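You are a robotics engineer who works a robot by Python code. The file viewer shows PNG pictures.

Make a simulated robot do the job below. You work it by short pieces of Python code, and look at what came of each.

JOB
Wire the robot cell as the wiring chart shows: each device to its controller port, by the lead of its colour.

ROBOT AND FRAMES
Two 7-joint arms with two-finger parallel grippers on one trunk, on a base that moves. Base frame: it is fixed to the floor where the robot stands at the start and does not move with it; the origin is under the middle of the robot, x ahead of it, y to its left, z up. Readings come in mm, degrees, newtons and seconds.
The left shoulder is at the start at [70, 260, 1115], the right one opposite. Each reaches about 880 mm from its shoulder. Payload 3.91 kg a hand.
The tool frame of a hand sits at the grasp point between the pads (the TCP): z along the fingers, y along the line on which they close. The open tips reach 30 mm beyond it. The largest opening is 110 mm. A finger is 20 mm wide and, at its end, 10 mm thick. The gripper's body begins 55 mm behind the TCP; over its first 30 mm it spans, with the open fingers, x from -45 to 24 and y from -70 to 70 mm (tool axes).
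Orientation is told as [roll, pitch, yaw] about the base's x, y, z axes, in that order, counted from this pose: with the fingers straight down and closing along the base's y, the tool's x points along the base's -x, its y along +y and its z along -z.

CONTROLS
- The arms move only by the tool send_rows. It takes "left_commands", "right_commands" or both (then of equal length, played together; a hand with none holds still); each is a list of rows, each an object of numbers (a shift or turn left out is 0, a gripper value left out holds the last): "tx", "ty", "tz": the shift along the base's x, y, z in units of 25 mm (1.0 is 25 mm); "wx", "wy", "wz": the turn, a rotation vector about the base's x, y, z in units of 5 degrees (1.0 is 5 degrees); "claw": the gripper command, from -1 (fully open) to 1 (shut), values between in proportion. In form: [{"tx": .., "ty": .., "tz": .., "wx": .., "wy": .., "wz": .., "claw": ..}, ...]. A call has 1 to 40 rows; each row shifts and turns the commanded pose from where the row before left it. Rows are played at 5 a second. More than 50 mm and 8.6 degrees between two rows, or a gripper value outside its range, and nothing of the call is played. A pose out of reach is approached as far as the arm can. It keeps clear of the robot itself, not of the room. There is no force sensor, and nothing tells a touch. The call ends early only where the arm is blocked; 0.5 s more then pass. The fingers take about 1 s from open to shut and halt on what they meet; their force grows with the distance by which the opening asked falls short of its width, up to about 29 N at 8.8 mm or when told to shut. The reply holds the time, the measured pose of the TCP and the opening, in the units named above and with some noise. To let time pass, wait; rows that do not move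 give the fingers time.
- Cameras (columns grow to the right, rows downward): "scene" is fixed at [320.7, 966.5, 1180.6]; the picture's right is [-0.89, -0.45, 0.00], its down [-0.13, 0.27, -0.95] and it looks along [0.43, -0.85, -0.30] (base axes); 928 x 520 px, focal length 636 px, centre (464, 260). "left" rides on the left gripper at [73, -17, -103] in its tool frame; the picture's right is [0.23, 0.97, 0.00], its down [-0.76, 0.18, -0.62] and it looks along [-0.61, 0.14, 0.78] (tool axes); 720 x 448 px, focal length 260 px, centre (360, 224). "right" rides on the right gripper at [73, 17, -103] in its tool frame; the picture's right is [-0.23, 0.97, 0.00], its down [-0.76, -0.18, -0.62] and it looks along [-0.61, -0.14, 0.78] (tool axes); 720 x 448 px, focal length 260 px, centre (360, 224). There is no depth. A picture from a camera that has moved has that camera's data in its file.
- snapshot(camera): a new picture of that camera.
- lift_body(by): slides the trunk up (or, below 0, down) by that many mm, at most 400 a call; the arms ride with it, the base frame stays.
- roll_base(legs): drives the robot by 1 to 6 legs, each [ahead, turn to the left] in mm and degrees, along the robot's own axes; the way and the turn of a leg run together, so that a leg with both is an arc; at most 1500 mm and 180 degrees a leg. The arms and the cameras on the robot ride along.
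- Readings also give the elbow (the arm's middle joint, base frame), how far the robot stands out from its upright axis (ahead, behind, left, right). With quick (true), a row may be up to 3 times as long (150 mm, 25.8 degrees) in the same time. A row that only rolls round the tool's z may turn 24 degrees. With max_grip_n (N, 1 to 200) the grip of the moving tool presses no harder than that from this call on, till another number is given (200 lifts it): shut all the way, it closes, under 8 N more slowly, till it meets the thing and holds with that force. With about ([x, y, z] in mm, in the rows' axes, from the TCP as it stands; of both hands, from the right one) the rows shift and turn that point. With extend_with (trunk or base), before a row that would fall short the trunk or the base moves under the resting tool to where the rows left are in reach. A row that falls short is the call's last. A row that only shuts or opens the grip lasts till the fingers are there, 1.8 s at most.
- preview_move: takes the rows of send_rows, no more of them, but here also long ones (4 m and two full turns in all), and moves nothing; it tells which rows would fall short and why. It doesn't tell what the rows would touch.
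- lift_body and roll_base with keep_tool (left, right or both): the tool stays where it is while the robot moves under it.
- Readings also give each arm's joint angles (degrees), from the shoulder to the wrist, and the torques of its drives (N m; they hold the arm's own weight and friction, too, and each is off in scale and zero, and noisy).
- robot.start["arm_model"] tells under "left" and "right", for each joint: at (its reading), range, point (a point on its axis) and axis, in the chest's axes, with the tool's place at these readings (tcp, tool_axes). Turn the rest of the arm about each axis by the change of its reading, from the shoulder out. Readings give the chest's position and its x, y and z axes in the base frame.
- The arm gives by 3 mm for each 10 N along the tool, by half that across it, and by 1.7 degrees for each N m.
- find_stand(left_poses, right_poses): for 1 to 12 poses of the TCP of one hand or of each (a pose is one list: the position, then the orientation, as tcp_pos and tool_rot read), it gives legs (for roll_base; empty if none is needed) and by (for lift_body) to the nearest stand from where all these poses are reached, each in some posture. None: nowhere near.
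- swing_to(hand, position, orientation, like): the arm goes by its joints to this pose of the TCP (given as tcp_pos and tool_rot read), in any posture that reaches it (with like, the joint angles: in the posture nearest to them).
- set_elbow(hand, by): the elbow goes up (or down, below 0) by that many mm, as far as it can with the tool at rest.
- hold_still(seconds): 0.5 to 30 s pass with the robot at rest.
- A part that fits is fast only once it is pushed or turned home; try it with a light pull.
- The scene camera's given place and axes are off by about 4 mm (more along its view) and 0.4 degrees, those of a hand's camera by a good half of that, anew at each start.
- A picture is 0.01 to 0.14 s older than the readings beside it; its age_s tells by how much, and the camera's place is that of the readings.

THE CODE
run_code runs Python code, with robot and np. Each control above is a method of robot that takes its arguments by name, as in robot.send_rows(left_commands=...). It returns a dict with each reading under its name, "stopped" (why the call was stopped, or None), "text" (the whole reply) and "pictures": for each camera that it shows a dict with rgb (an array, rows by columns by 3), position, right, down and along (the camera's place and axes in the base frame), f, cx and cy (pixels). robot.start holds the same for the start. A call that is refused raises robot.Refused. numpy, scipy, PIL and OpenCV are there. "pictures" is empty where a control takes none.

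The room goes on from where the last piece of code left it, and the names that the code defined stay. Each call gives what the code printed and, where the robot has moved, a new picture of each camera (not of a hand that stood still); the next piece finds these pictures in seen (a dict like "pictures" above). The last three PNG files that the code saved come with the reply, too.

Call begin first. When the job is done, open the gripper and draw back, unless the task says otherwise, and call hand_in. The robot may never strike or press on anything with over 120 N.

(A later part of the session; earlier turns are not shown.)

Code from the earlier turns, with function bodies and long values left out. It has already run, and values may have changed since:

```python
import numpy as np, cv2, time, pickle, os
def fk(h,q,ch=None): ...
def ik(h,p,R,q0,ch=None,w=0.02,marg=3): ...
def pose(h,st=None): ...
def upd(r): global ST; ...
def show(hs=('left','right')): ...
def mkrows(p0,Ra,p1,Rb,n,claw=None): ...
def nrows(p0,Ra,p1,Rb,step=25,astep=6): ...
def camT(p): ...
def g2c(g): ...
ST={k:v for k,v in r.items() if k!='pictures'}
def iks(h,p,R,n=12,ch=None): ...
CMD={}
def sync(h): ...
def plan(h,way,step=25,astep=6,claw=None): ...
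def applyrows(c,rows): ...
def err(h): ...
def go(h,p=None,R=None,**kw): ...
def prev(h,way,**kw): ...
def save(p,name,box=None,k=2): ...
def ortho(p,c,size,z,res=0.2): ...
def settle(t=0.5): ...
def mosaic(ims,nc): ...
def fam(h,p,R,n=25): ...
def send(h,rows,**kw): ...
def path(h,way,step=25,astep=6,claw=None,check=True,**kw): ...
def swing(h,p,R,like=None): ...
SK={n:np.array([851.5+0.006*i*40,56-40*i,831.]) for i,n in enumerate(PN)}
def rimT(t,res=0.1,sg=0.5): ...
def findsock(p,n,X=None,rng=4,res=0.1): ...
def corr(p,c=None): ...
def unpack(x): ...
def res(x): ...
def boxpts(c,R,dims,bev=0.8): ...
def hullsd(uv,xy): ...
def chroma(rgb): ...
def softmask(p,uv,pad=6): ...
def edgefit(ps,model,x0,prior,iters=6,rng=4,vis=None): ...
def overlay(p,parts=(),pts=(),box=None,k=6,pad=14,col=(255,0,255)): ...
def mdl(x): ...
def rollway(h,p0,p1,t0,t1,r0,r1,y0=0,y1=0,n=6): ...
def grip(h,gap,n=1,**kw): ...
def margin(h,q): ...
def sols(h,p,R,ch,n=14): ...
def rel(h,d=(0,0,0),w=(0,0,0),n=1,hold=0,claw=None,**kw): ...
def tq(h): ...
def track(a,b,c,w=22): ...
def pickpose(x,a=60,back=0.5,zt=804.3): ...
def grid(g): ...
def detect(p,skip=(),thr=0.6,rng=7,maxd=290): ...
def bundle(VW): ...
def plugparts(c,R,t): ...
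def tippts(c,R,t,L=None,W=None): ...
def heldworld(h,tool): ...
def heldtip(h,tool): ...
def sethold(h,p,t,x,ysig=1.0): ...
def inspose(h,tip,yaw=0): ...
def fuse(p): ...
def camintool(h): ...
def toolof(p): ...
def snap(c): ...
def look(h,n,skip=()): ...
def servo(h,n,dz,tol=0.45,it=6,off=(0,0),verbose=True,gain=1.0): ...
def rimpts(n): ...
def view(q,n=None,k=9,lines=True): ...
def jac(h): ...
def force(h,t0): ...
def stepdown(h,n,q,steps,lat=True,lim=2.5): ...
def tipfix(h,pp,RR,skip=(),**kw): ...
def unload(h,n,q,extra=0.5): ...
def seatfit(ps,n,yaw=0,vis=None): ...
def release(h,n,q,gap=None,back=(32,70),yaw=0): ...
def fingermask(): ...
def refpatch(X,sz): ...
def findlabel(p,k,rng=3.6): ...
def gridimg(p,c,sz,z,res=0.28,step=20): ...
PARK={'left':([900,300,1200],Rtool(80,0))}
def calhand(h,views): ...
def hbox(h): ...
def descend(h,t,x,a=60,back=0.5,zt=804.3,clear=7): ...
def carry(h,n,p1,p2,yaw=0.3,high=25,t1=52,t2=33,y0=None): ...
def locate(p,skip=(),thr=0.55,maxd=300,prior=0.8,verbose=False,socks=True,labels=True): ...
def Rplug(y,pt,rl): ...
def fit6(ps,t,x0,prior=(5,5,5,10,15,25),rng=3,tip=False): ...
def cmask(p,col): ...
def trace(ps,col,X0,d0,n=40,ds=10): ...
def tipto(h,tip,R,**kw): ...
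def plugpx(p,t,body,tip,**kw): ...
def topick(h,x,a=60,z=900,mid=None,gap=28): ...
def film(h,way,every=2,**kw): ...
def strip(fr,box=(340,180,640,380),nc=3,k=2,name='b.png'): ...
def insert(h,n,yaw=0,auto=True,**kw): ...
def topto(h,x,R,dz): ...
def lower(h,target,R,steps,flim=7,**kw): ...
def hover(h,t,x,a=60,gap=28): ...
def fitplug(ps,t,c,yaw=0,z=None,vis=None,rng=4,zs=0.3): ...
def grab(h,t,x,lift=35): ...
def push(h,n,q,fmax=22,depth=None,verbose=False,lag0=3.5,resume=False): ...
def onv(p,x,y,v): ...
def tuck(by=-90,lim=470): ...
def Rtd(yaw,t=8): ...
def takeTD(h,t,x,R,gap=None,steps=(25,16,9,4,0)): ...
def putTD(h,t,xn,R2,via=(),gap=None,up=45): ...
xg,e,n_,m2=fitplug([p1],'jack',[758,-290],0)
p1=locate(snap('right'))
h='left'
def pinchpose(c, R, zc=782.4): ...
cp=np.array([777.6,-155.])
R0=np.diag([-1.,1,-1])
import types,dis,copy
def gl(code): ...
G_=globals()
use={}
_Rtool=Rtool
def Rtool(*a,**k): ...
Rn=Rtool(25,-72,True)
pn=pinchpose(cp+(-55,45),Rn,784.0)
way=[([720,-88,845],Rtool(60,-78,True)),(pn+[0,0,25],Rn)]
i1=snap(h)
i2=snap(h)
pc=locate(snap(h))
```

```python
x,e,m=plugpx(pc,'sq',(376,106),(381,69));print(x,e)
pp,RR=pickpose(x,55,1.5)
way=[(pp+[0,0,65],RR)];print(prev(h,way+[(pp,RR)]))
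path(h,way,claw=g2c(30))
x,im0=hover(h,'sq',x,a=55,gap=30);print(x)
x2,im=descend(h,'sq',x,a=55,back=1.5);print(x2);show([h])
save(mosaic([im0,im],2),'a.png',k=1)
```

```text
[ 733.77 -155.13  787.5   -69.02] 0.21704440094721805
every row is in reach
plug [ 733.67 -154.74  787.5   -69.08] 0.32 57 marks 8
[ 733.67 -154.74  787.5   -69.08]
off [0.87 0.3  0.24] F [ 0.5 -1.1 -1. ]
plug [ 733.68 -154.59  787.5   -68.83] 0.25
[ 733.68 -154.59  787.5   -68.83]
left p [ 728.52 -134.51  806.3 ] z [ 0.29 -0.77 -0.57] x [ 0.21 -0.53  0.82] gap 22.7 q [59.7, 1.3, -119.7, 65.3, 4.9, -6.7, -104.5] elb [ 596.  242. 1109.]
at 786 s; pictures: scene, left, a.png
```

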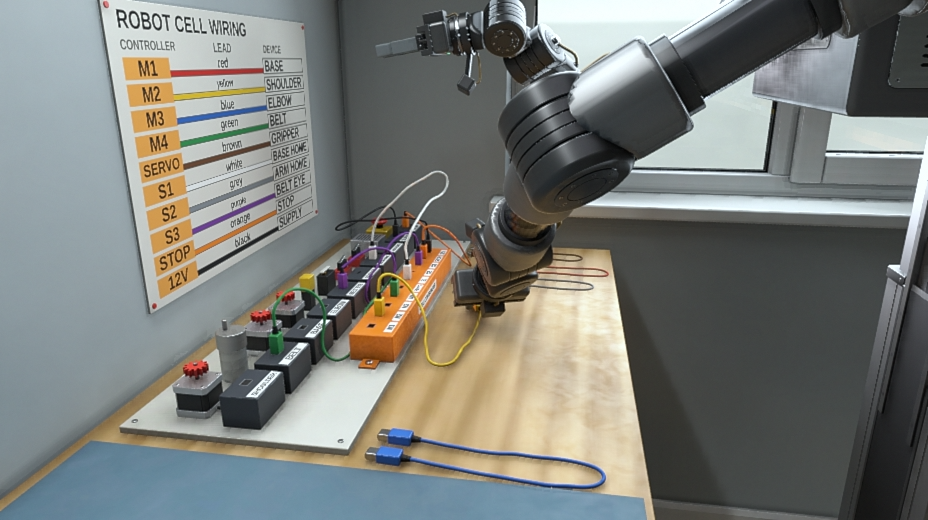

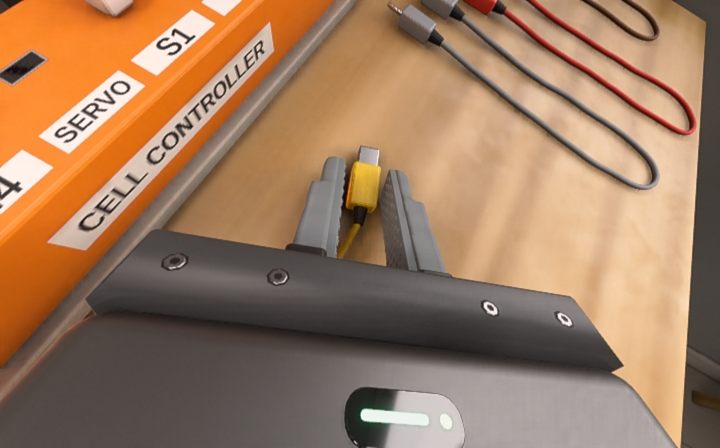

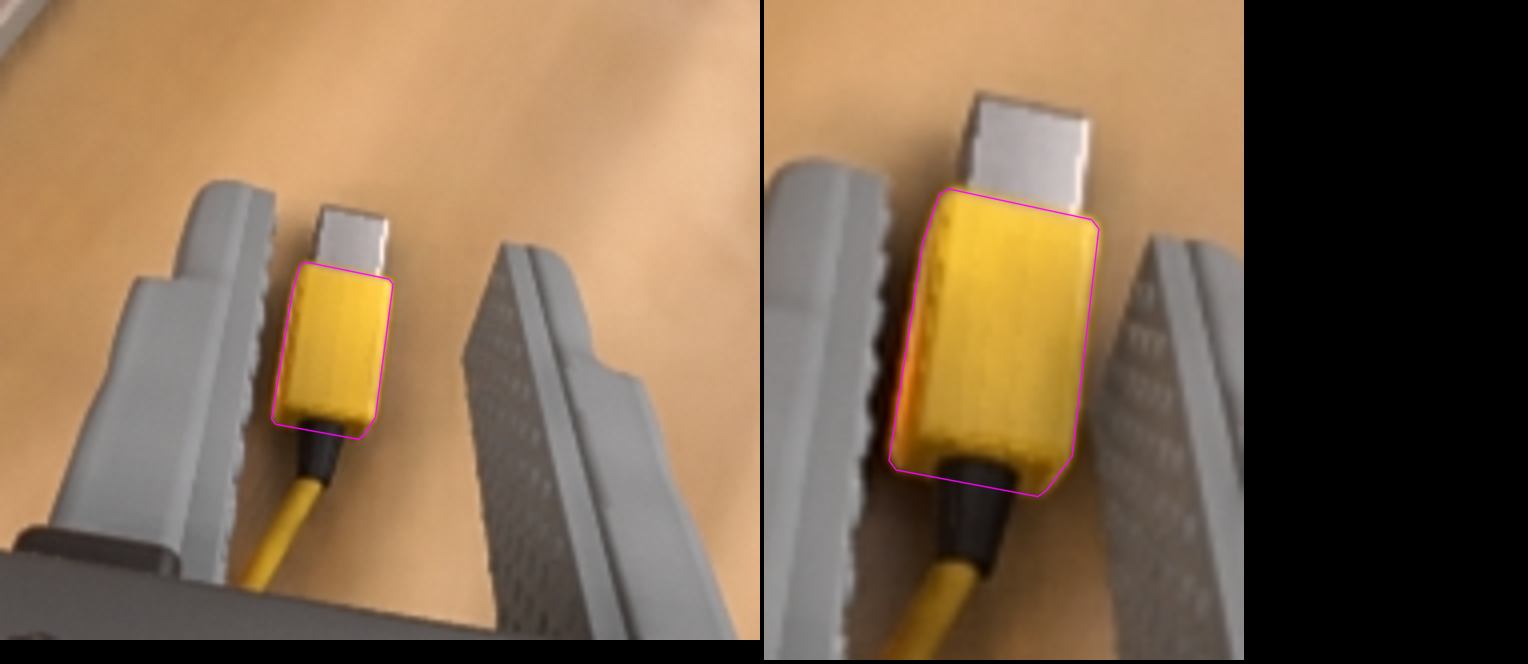

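```python
ims=grab(h,'sq',x2)
n='SHOULDER'
pi,Ri=inspose(h,SK[n]+[0,0,25],0.3);print(pi,SK[n])
p1_=np.array([745,80,945.]);p2_=np.array([790,170,945.])
way=[([725,-110,895],Rtool(55,-66,True)),([730,-20,935],Rtool(55,-33,True)),(p1_,Rtool(55,0,True))]+rollway(h,p1_,p2_,55,38,180,0,0,0)
print(prev(h,way+[([870,225,930],Ri),(pi,Ri)]))
fr=film(h,way,every=1,astep=8,step=20);show([h])
strip(fr,box=(280,200,580,400),nc=3,k=2)
```

```text
gap 14.6 hold (array([ 0.16, -0.04]), 0.2943621795927972, 48) [-3.43  0.16 27.24] marks 5
gap 14.6
[925.69 233.59 900.99] [944.07 233.84 830.39]
every row is in reach
left p [788.08 168.3  945.6 ] z [ 0.61  0.   -0.79] x [-0.79  0.   -0.61] gap 14.6 q [24.1, 7.7, -39.9, 103.8, 61.3, -86.6, -21.1] elb [452. 294. 978.]
at 801 s; pictures: scene, left, b.png
```

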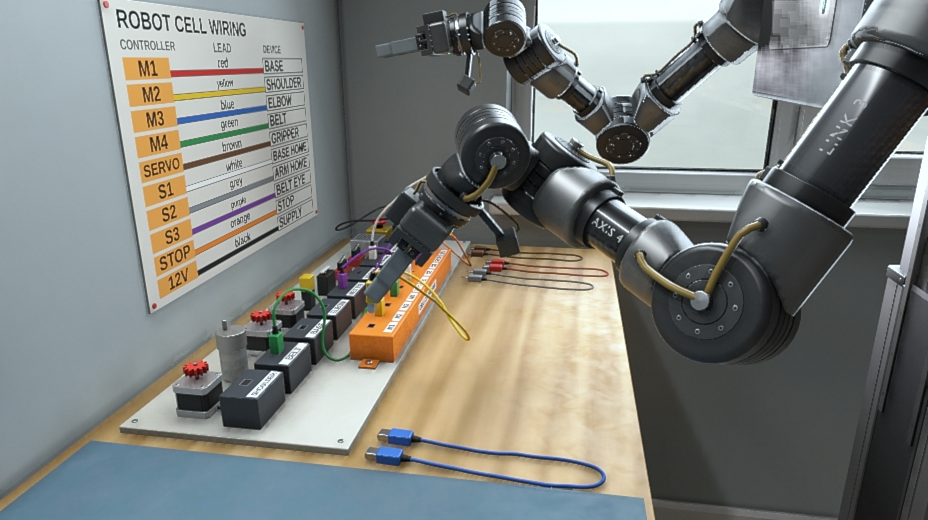

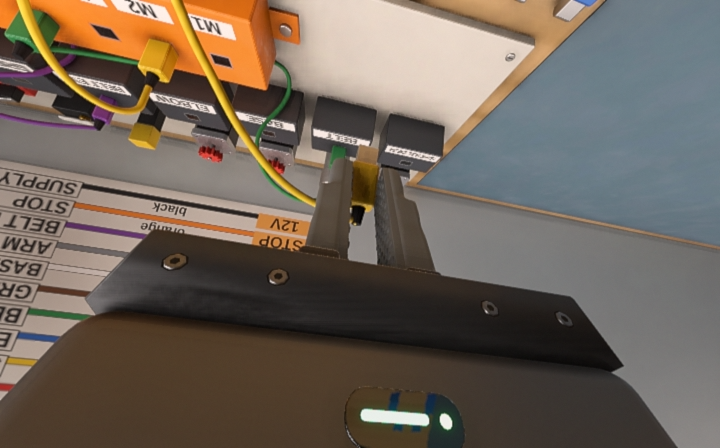

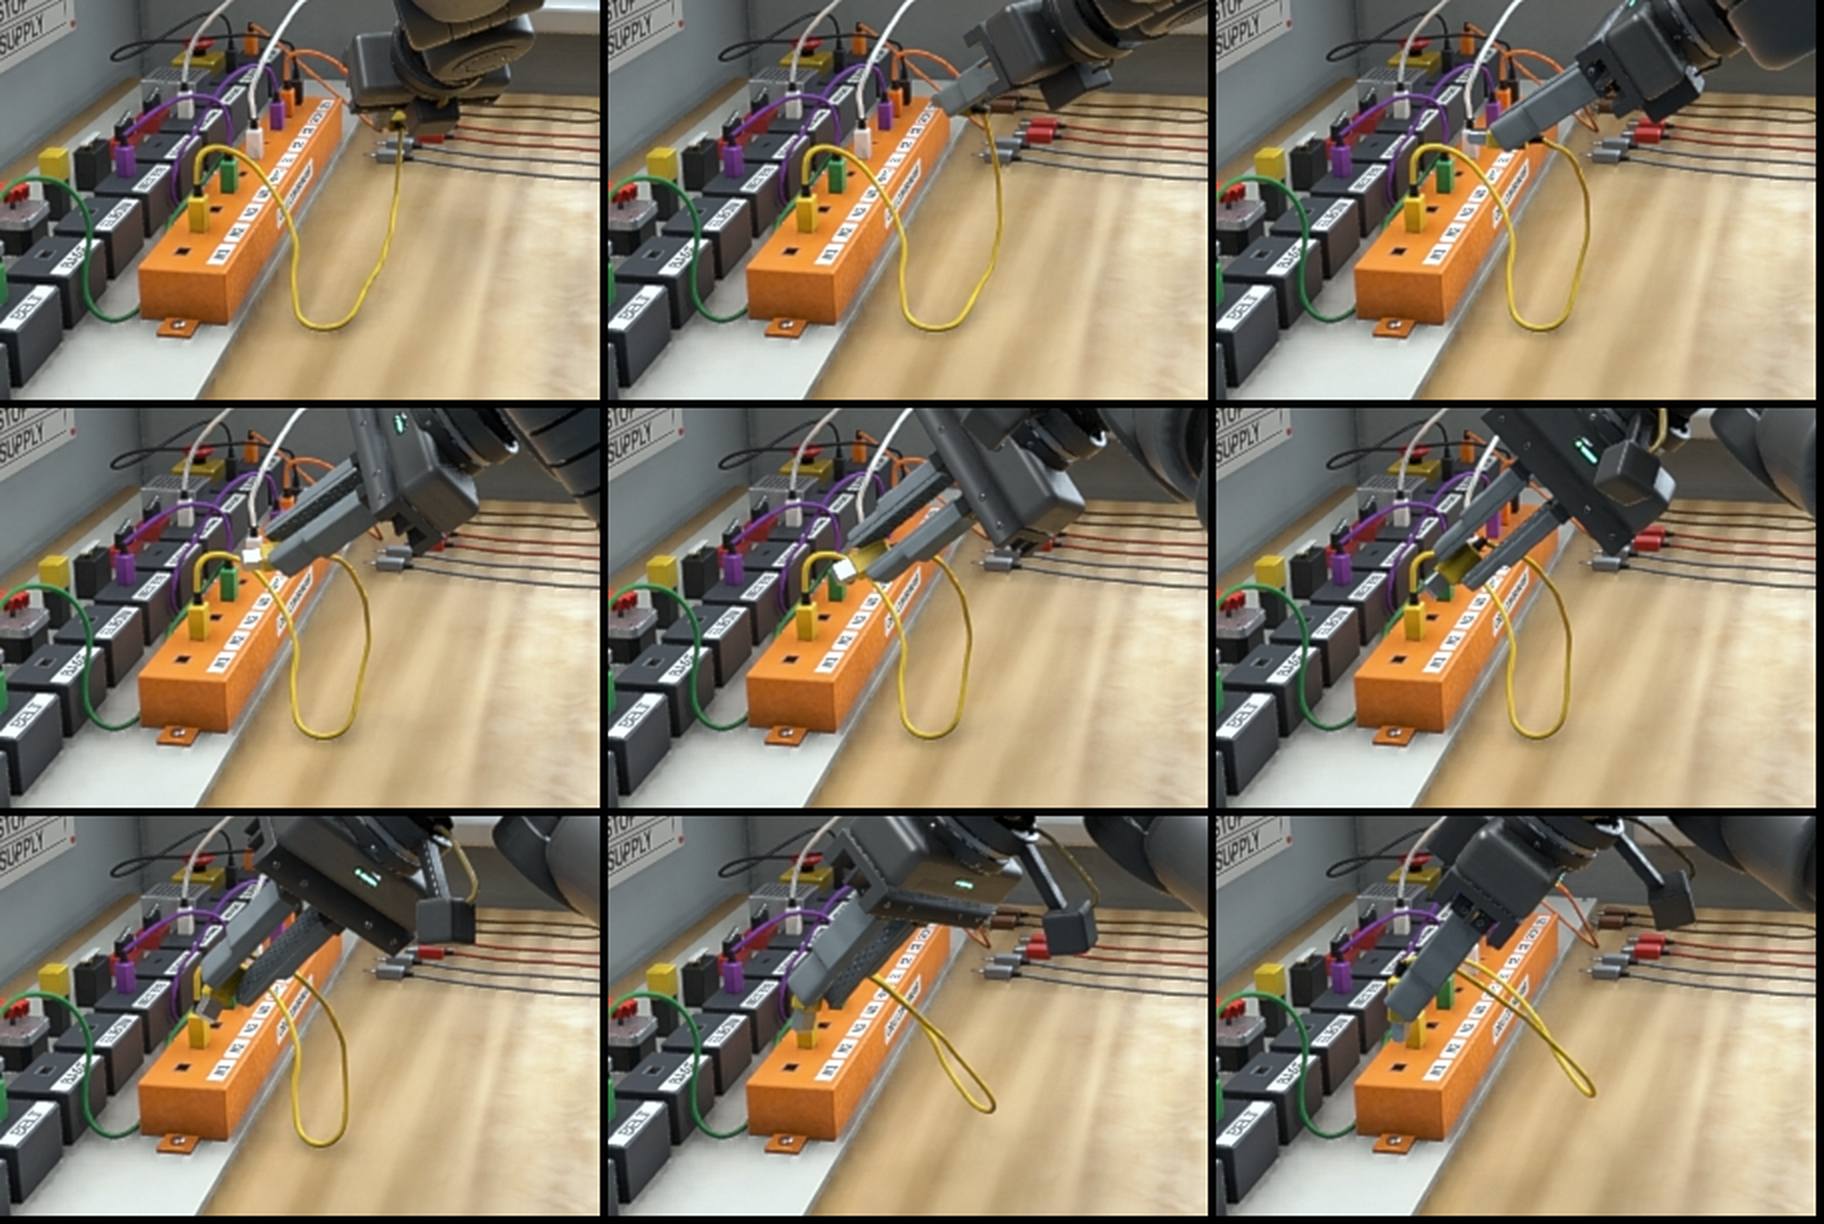

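```python
fr=film(h,[([870,228,930],Ri),(pi,Ri)],every=1,astep=8,step=20);show([h])
strip(fr,box=(180,220,500,420),nc=2,k=2)
q,state=insert(h,n);print(state);show([h])
```

```text
left p [926.95 235.22 901.  ] z [ 0.57  0.   -0.82] x [-0.82 -0.01 -0.57] gap 14.6 q [35.5, -10.9, 7.3, 68.4, 26.8, -65.1, -31.6] elb [ 516.  191. 1026.]
above [0.06 0.36 3.72] 6
2.8/1N 1.5/0N -0.4/-1N -1.2/1N -2.3/1N -2.8/5N -5.5/3N -6.1/6N -6.5/7N -7.1/9N -7.8/12N -10.9/9N -12.0/10N -12.4/11N -12.4/17N
home [ -0.14  -0.22 -12.37] marks 7 F [  2.9  -2.9 -16.8]
unloaded [ -0.31  -0.22 -12.45] [-1.1 -2.   2.1]
gap under body [ 0.26 -0.24 -0.5 ] 0.1685479741128641 7
home
left p [866.94 231.93 946.  ] z [ 0.57  0.   -0.82] x [-0.82 -0.01 -0.57] gap 24.9 q [28.6, -5.1, -8.1, 88.5, 42.4, -81.1, -34.1] elb [483. 223. 998.]
at 821 s; pictures: scene, left, b.png, a.png
```

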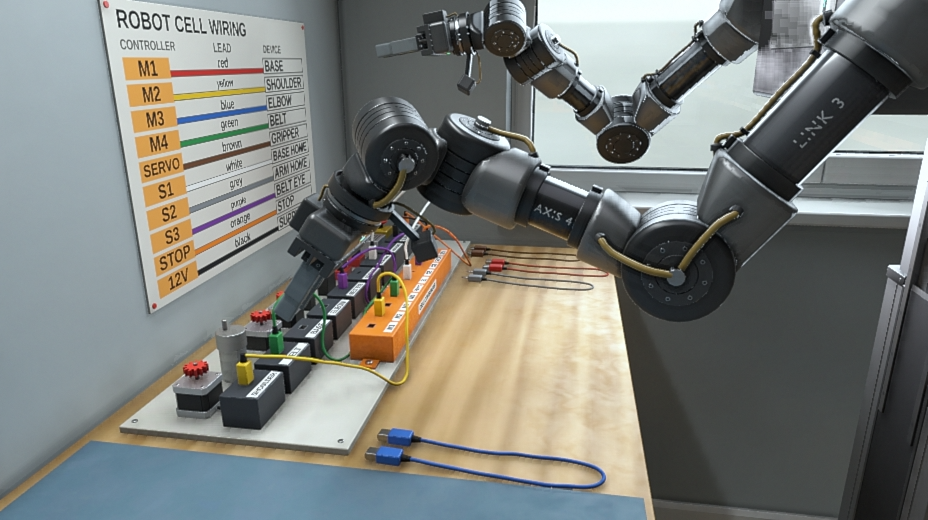

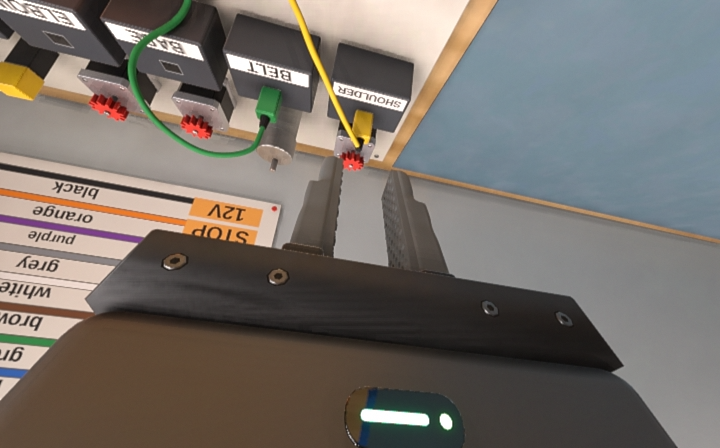

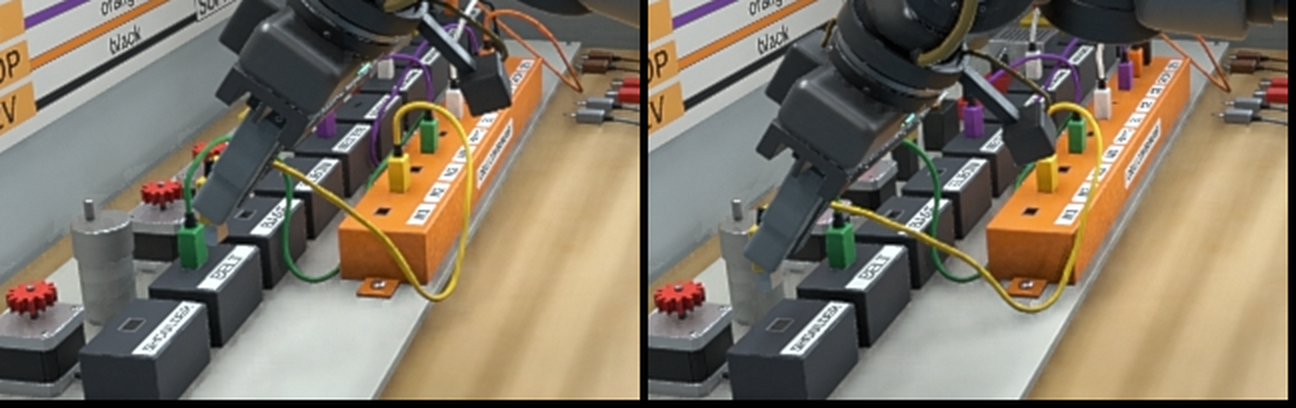

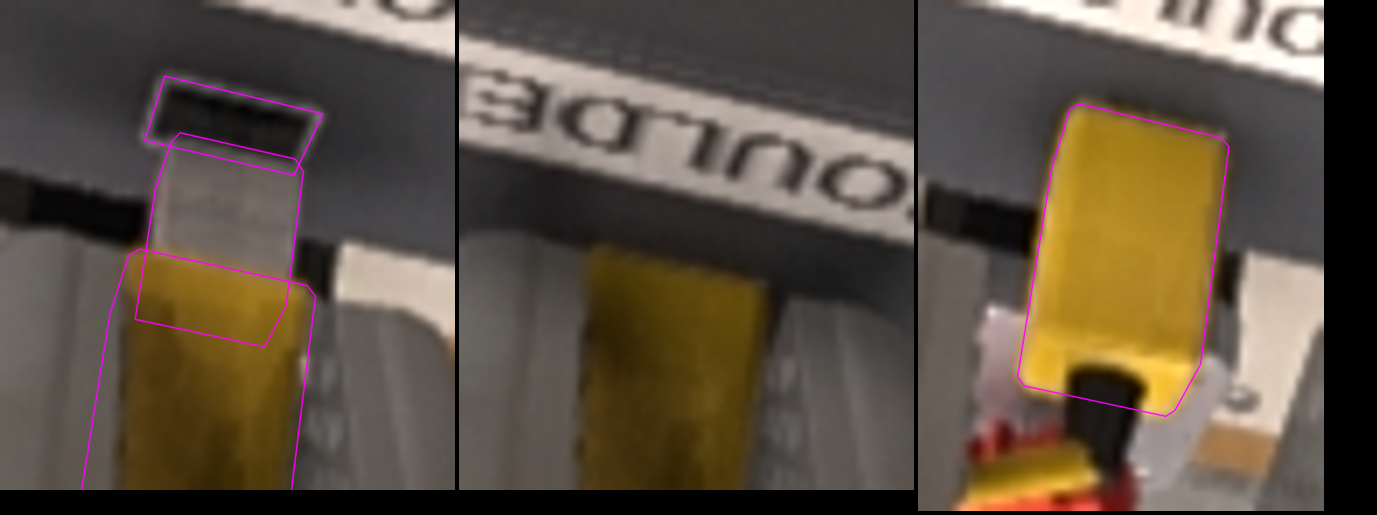

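```python
path('left',[([840,260,1060],Rtool(55,0)),([880,290,1170],Rtool(75,0)),PARK['left']],step=30,astep=8)
h='right'
R=Rtd(0);x=np.array([762,-292,787.5,0.])
way=[([830,-260,1170],Rtool(75,0)),([745,-260,1060],Rtool(52,0)),([720,-280,950],Rtool(32,0)),(topto(h,x,R,45),R)]
print(prev(h,way))
fr=film(h,way,every=1,astep=8,step=30,claw=g2c(22));show([h]);print(ST['stands out'])
p1=locate(snap(h),verbose=True)
x,e,n_,m=fitplug([p1],'jack',x[:2],0);print(x,e)
xg,e,n_,m2=fitplug([p1],'jack',[757,-326],0);print(xg,e)
save(overlay(p1,list(m)+list(m2),box=(180,40,500,260),k=4),'a.png',k=1)
```

```text
every row is in reach
right hand would fall short: row 3, 4 (row 3: the arm would meet the robot's body; short by 20.0 mm and 5.0 degrees; another posture of the arm reaches the last pose; with extend_with the robot looks for a place from which the rows are in reach)
Traceback (most recent call last):
  File "code160", line 7, in <module>
    fr=film(h,way,every=1,astep=8,step=30,claw=g2c(22));show([h]);print(ST['stands out'])
  File "code89", line 8, in film
    path(h,way[i:i+every],**kw);fr.append(snap('scene'))
    ~~~~^^^^^^^^^^^^^^^^^^^^^^^
RuntimeError: preview
at 830 s; pictures: scene, right, left
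```

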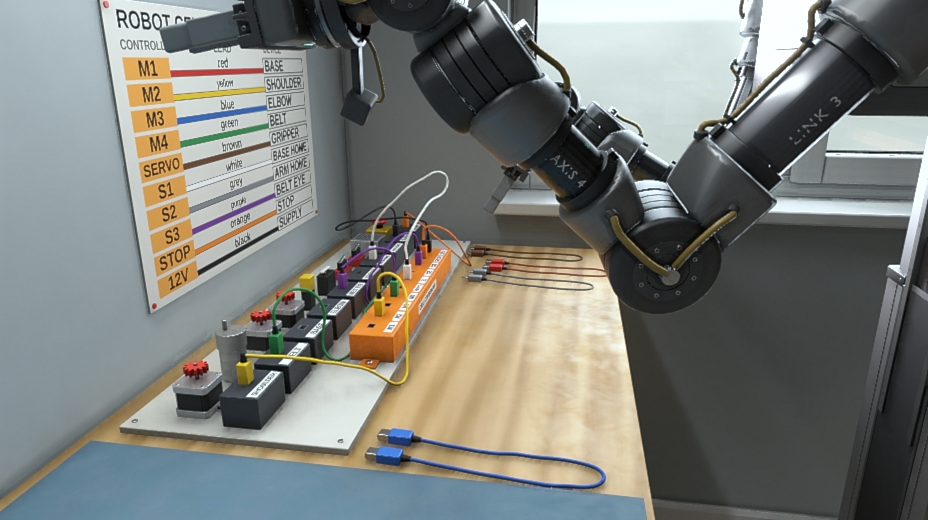

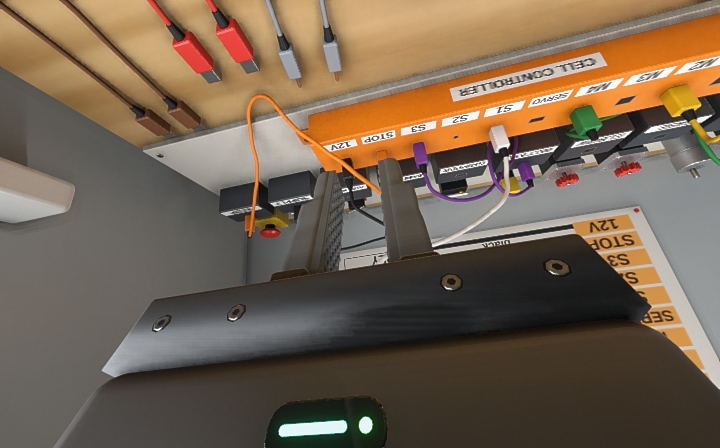

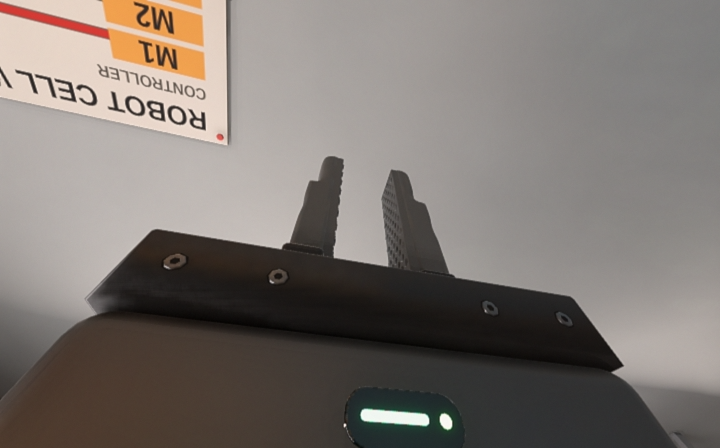

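```python
show([h])
for t_ in (8,12,16):
    R=Rtd(0,t_)
    way=[([745,-290,885],Rtool(28,0)),(topto(h,x,R,45),R)]
    r=prev(h,way+[(topto(h,x,R,0),R)]);print(t_,r[:200])
    if r.startswith('every'): break
path(h,way,claw=g2c(22));show([h])
p1=locate(snap(h),verbose=True)
x,e,n_,m=fitplug([p1],'jack',x[:2],0);print(x,e)
xg,e,n_,m2=fitplug([p1],'jack',[757,-326],0);print(xg,e)
save(overlay(p1,list(m)+list(m2),box=(180,40,500,260),k=4),'a.png',k=1)
```

```text
right p [ 719.56 -278.36  950.3 ] z [ 0.54 -0.01 -0.84] x [-0.84 -0.   -0.54] gap 21.9 q [7.8, -2.7, 6.0, 121.3, -2.2, -96.6, -4.6] elb [ 358. -246.  942.]
8 right hand would fall short: row 7 (row 7: the arm would meet the robot's body; short by 4.0 mm and 3.0 degrees; another posture of the arm reaches the last pose; with extend_with the robot looks for 
12 every row is in reach
right p [ 755.83 -294.53  859.1 ] z [ 0.2   0.01 -0.98] x [-0.98 -0.   -0.2 ] gap 21.9 q [17.5, 0.1, 6.1, 94.1, -1.1, -100.3, -4.9] elb [ 420. -264.  962.]
9 marks [ 0.81  0.23 -0.47 -0.02  0.   -0.02] res 0.04015086208204366
[ 761.52 -292.15  787.5    -6.4 ] 0.17995077492563008
[ 757.93 -328.11  787.5    -6.49] 0.1978970512451267
at 831 s; pictures: scene, right, a.png
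```

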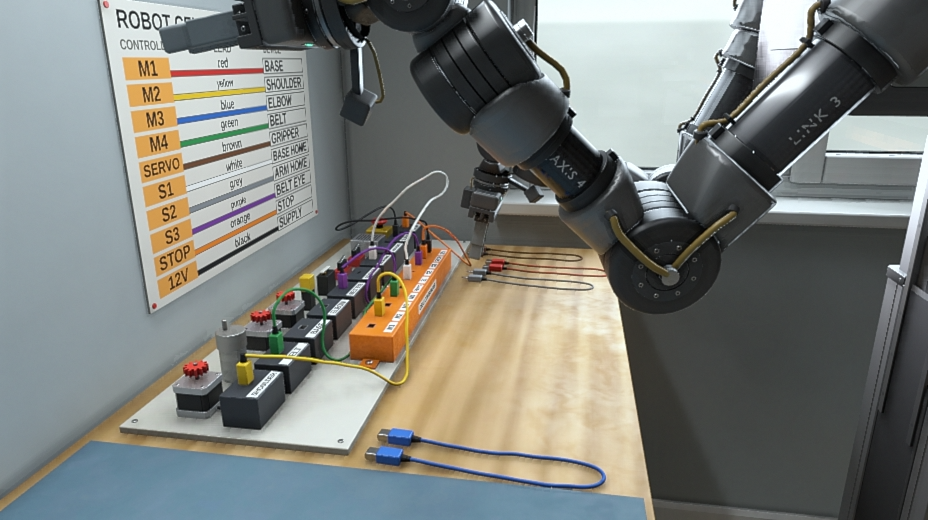

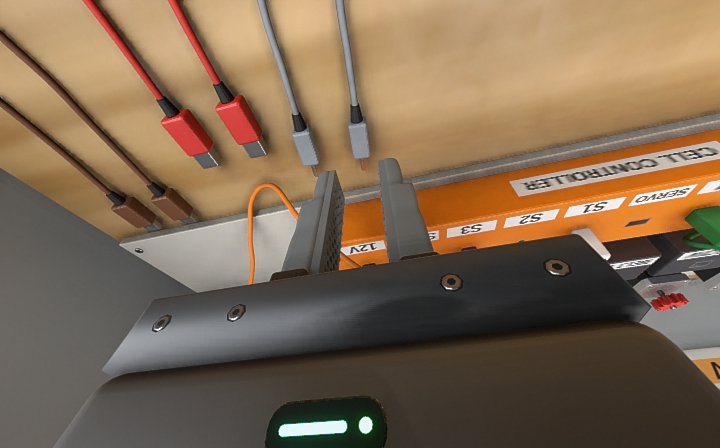

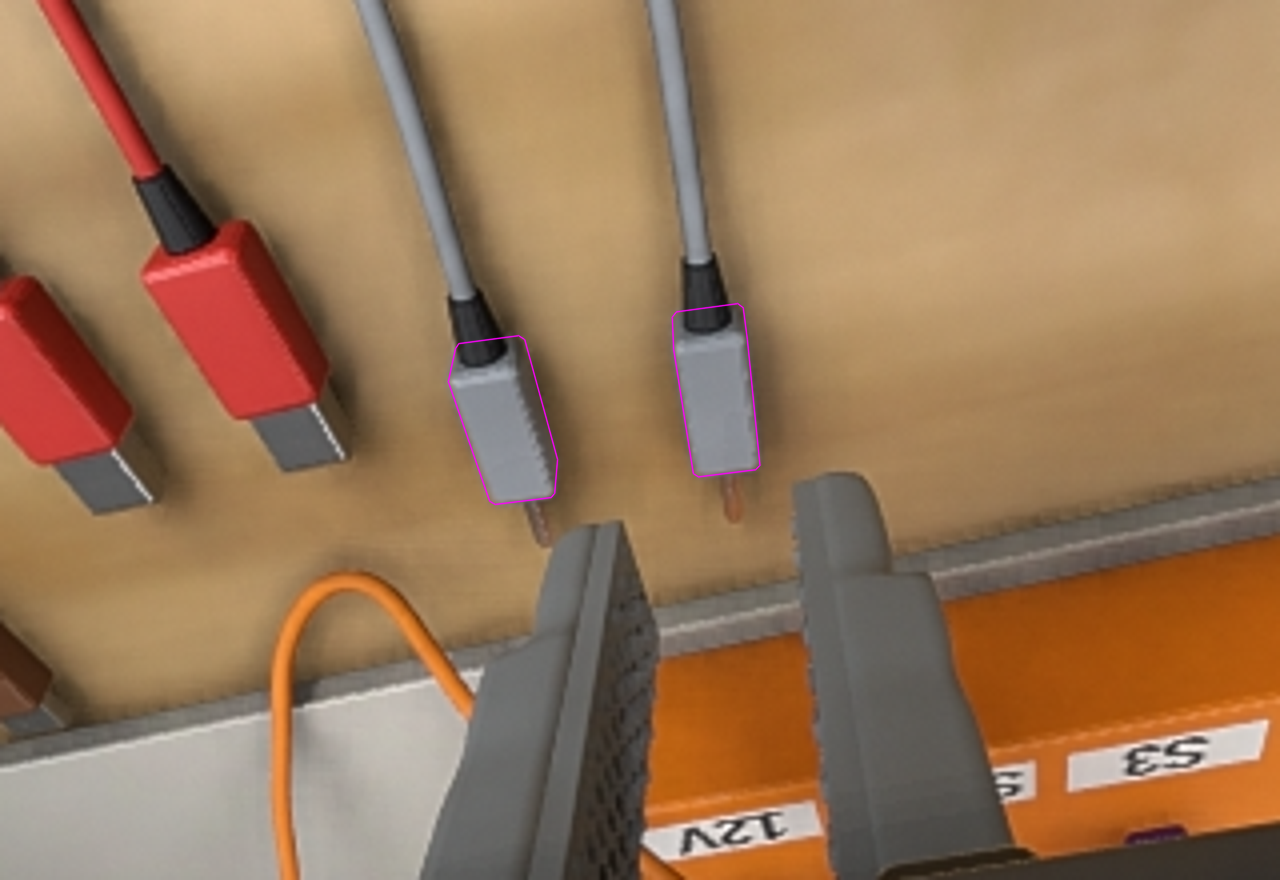

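```python
R=Rtd(x[3],12)
i0=takeTD(h,'jack',x,R)
i1=putTD(h,'jack',[728,-100],Rtd(15,12))
p1=locate(snap(h))
xb,e,n_,m=fitplug([p1],'jack',xg[:2],-20,rng=5);print(xb,e)
R=Rtd(-15,12)
path(h,[(topto(h,xg,R,45),R)],claw=g2c(22))
p1=locate(snap(h))
xb,e,n_,m=fitplug([p1],'jack',xg[:2],-20,rng=4);xb,e,n_,m=fitplug([p1],'jack',xb[:2],xb[3],rng=2);print(xb,e)
save(mosaic([overlay(q,box=(200,0,560,300),k=2) for q in (i0,i1)]+[overlay(p1,m,box=(240,40,480,240),k=3)],3),'a.png',k=1)
```

```text
right p [ 753.91 -292.59  814.1 ] z [ 0.21 -0.   -0.98] x [-0.97  0.12 -0.21] gap 10.7 q [15.6, 0.5, 4.6, 88.4, 1.8, -91.9, 0.5] elb [ 410. -267.  956.]
[ 758.04 -326.33  787.5   -21.2 ] 0.15561548202950015
[ 758.15 -326.81  787.5   -20.84] 0.0923071535202436
at 846 s; pictures: scene, right
```

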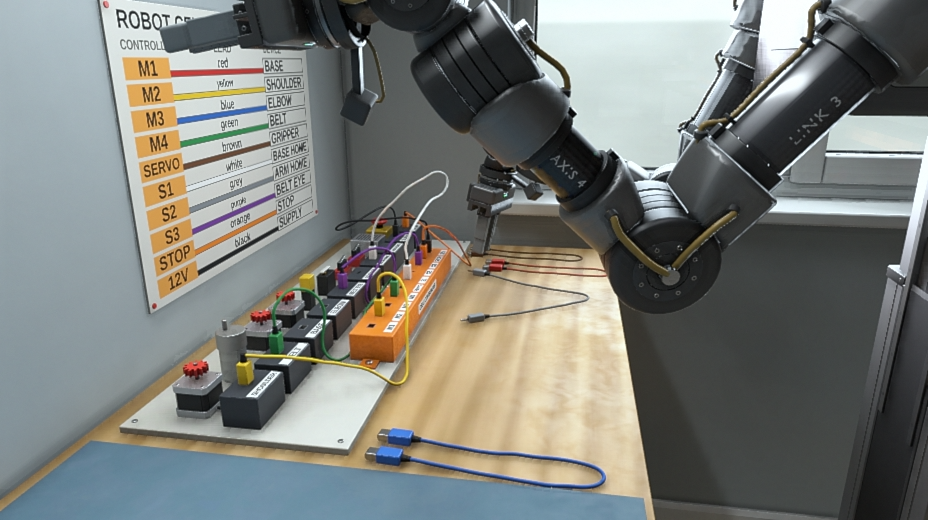

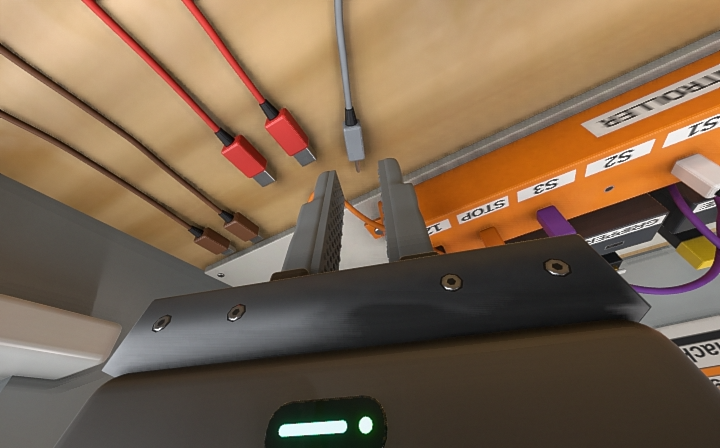

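```python
xr1,e,m=plugpx(p1,'sq',(286,133),(308,160));xr2,e2,m=plugpx(p1,'sq',(244,158),(268,182));print(xr1,e,xr2,e2)
R=Rtd(xb[3],12)
i0=takeTD(h,'jack',xb,R)
i1=putTD(h,'jack',[730,-150],Rtd(3,12))
p1=locate(snap(h))
xb,e,n_,m=fitplug([p1],'jack',[730,-150],10,rng=4);print(xb,e)
save(mosaic([overlay(q,box=(200,0,560,300),k=2) for q in (i0,i1)]+[overlay(p1,m,box=(240,40,480,240),k=3)],3),'a.png',k=1)
```

```text
[ 731.2  -361.13  787.5    -0.51] 0.1920176917074805 [ 730.67 -397.17  787.5    -0.07] 0.2228255064250109
right p [ 750.85 -326.24  813.8 ] z [ 0.2  -0.   -0.98] x [-0.91  0.36 -0.19] gap 10.9 q [16.0, 1.1, 8.0, 87.9, 9.0, -92.4, 4.3] elb [ 413. -272.  958.]
[ 732.68 -151.05  787.5     6.88] 0.3984402829498012
at 858 s; pictures: scene, right
```

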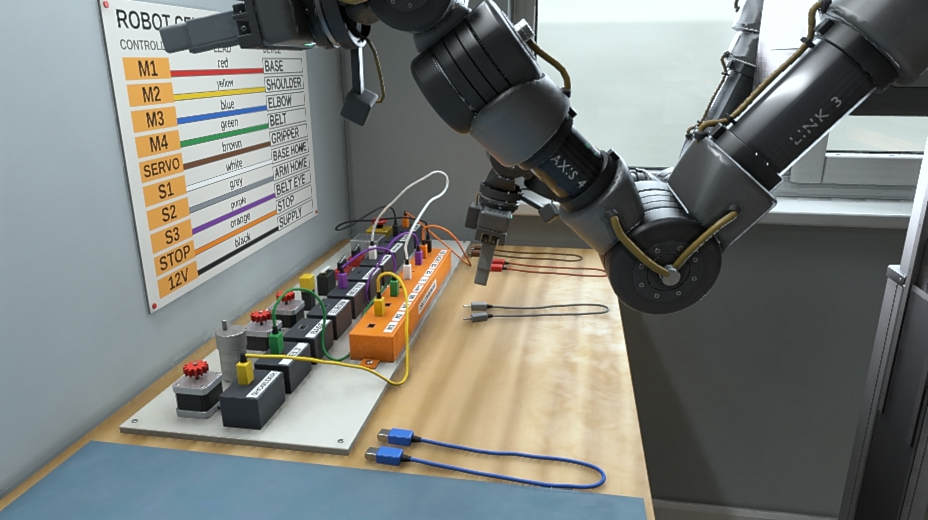

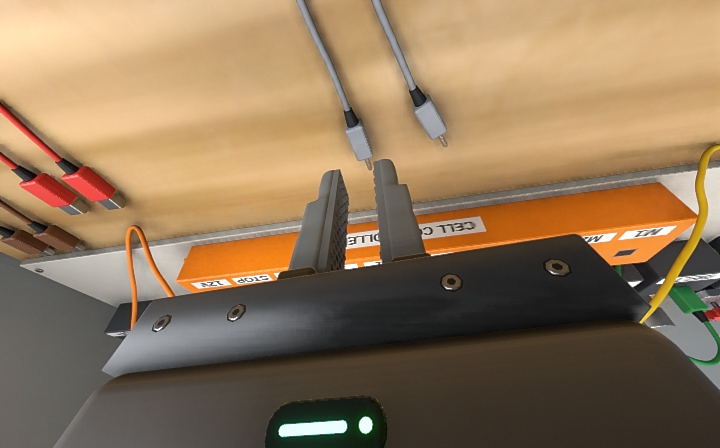

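```python
x,e,m=plugpx(p1,'jack',(358,140),(369,168));print(x,e)
def toflip(h,x,a=55,z=905,m=None,gap=28,t0=44):
    pp,RR=pickpose(x,a,1.5);p0=pose(h)[0]
    m=np.array([min(max(p0[0],735),765),p0[1],max(p0[2],925)]) if m is None else np.array(m,float)
    way=[(m,Rtool(t0,0))]+rollway(h,m,[pp[0]+3,pp[1],z],t0,a-2,0,180,0,x[3],n=9)
    r=prev(h,way,astep=8,step=30)
    if not r.startswith('every'): print(r);raise RuntimeError('prev')
    fr=film(h,way,every=1 if h=='right' else 10,astep=8,step=30,claw=g2c(gap));show([h]);print(ST['stands out'])
toflip(h,x)
x,im0=hover(h,'jack',x,a=55);print(x)
x2,im=descend(h,'jack',x,a=55,back=1.5);print(x2);show([h])
save(mosaic([im0,im],2),'a.png',k=1)
```

```text
[ 732.69 -151.07  787.5     6.79] 0.43525740831737036
right p [ 714.53 -154.2   906.2 ] z [ 0.8  0.1 -0.6] x [0.59 0.07 0.8 ] gap 28.0 q [87.4, 13.4, -146.6, 116.3, -19.0, -76.8, -20.1] elb [ 649. -328. 1272.]
[727.0, 284.0, 356.0, 403.0]
plug [ 732.53 -151.59  787.5    11.52] 0.49 46 marks 9
[ 732.53 -151.59  787.5    11.52]
off [0.53 0.84 0.14] F [-2.7  0.4  2.2]
plug [ 733.06 -151.34  787.5    12.39] 0.42
[ 733.06 -151.34  787.5    12.39]
right p [ 712.22 -153.19  806.4 ] z [ 0.8   0.17 -0.57] x [0.56 0.12 0.82] gap 19.2 q [55.8, 27.3, -132.0, 97.2, 47.3, -58.4, -103.8] elb [ 553. -412. 1102.]
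at 875 s; pictures: scene, right, a.png
```

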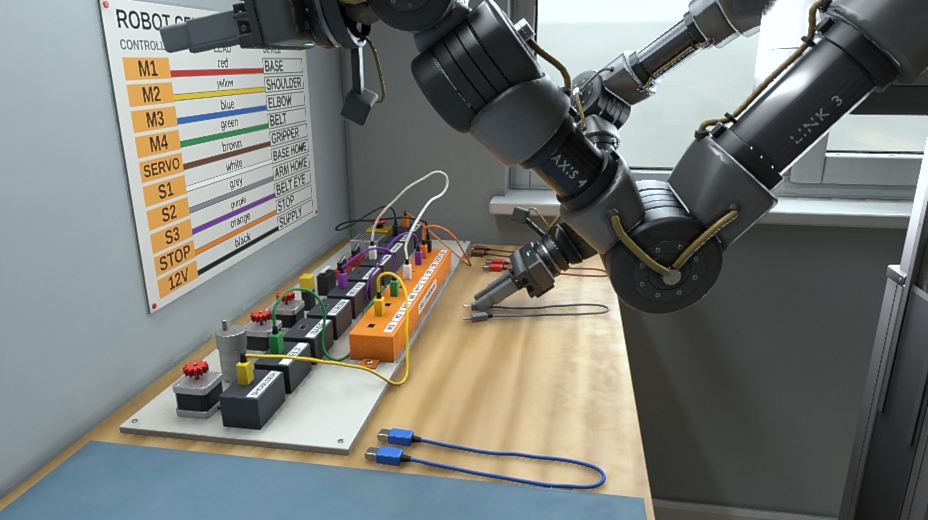

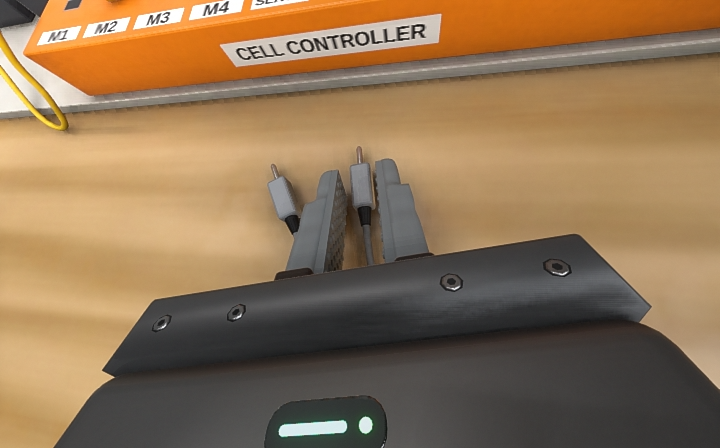

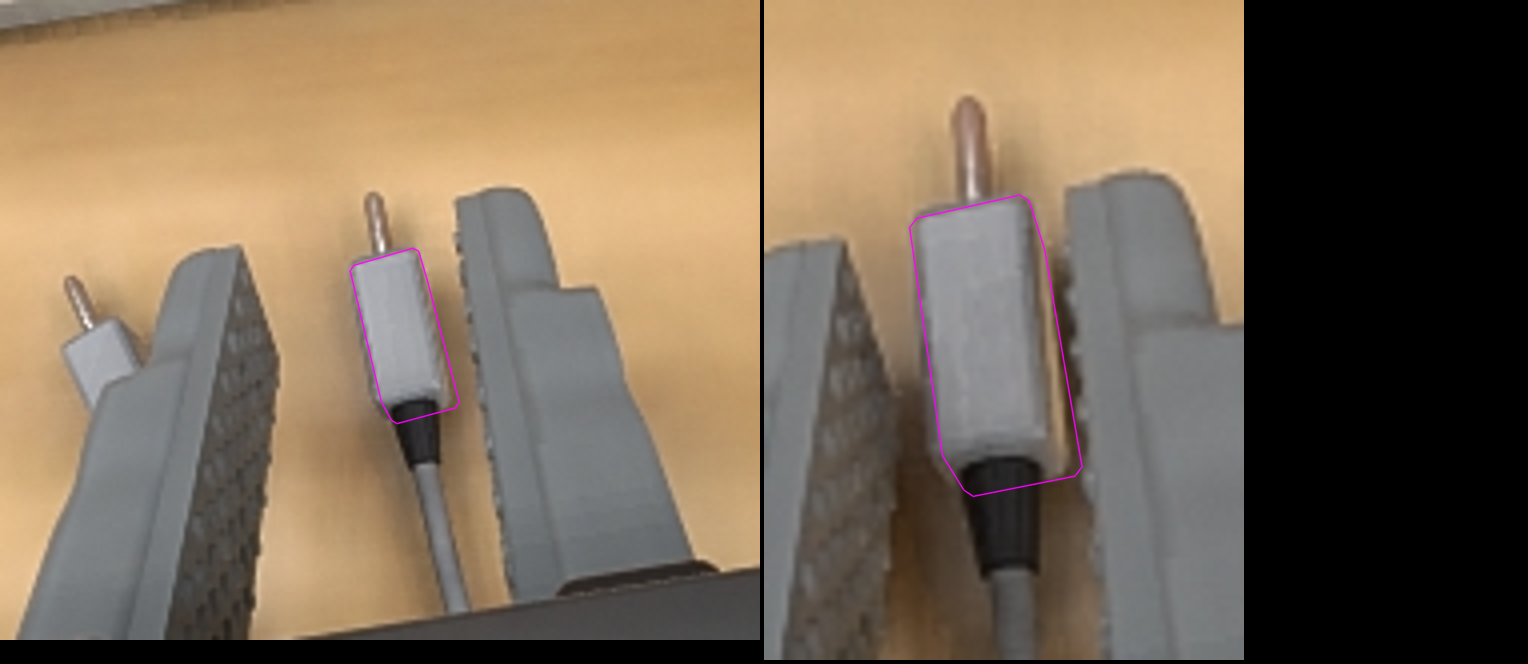

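```python
ims=grab(h,'jack',x2)
save(mosaic(ims,2),'a.png',k=1)
n='S2'
pi,Ri=inspose(h,SK[n]+[0,0,25],0.3);print(pi,SK[n],ST['stands out'])
p1_=np.array([700,-160,890.]);p2_=np.array([735,-200,912.])
way=[(p1_,Rtool(55,3,True))]+rollway(h,p1_,p2_,55,38,180,0,3,0,n=9)
print(prev(h,way+[([790,-190,910],Ri),(pi,Ri)]))
fr=film(h,way,every=1,astep=8,step=20);show([h]);print(ST['stands out'])
strip(fr[1::2],box=(340,160,620,360),nc=3,k=2)
```

```text
gap 10.8 hold (array([-0.12, -0.3 ]), 0.46471746231746036, 34) [-3.31 -0.5  27.07] marks 3
gap 10.8
[ 836.12 -186.24  902.2 ] [ 854.32 -186.65  830.4 ] [727.0, 284.0, 356.0, 514.0]
every row is in reach
right p [ 735.65 -200.48  911.  ] z [ 0.61  0.   -0.79] x [-0.79 -0.01 -0.61] gap 10.8 q [12.2, 9.3, -34.1, 112.3, 59.6, -81.9, -25.0] elb [ 380. -303.  950.]
[727.0, 284.0, 356.0, 374.0]
at 891 s; pictures: scene, right, a.png, b.png
```

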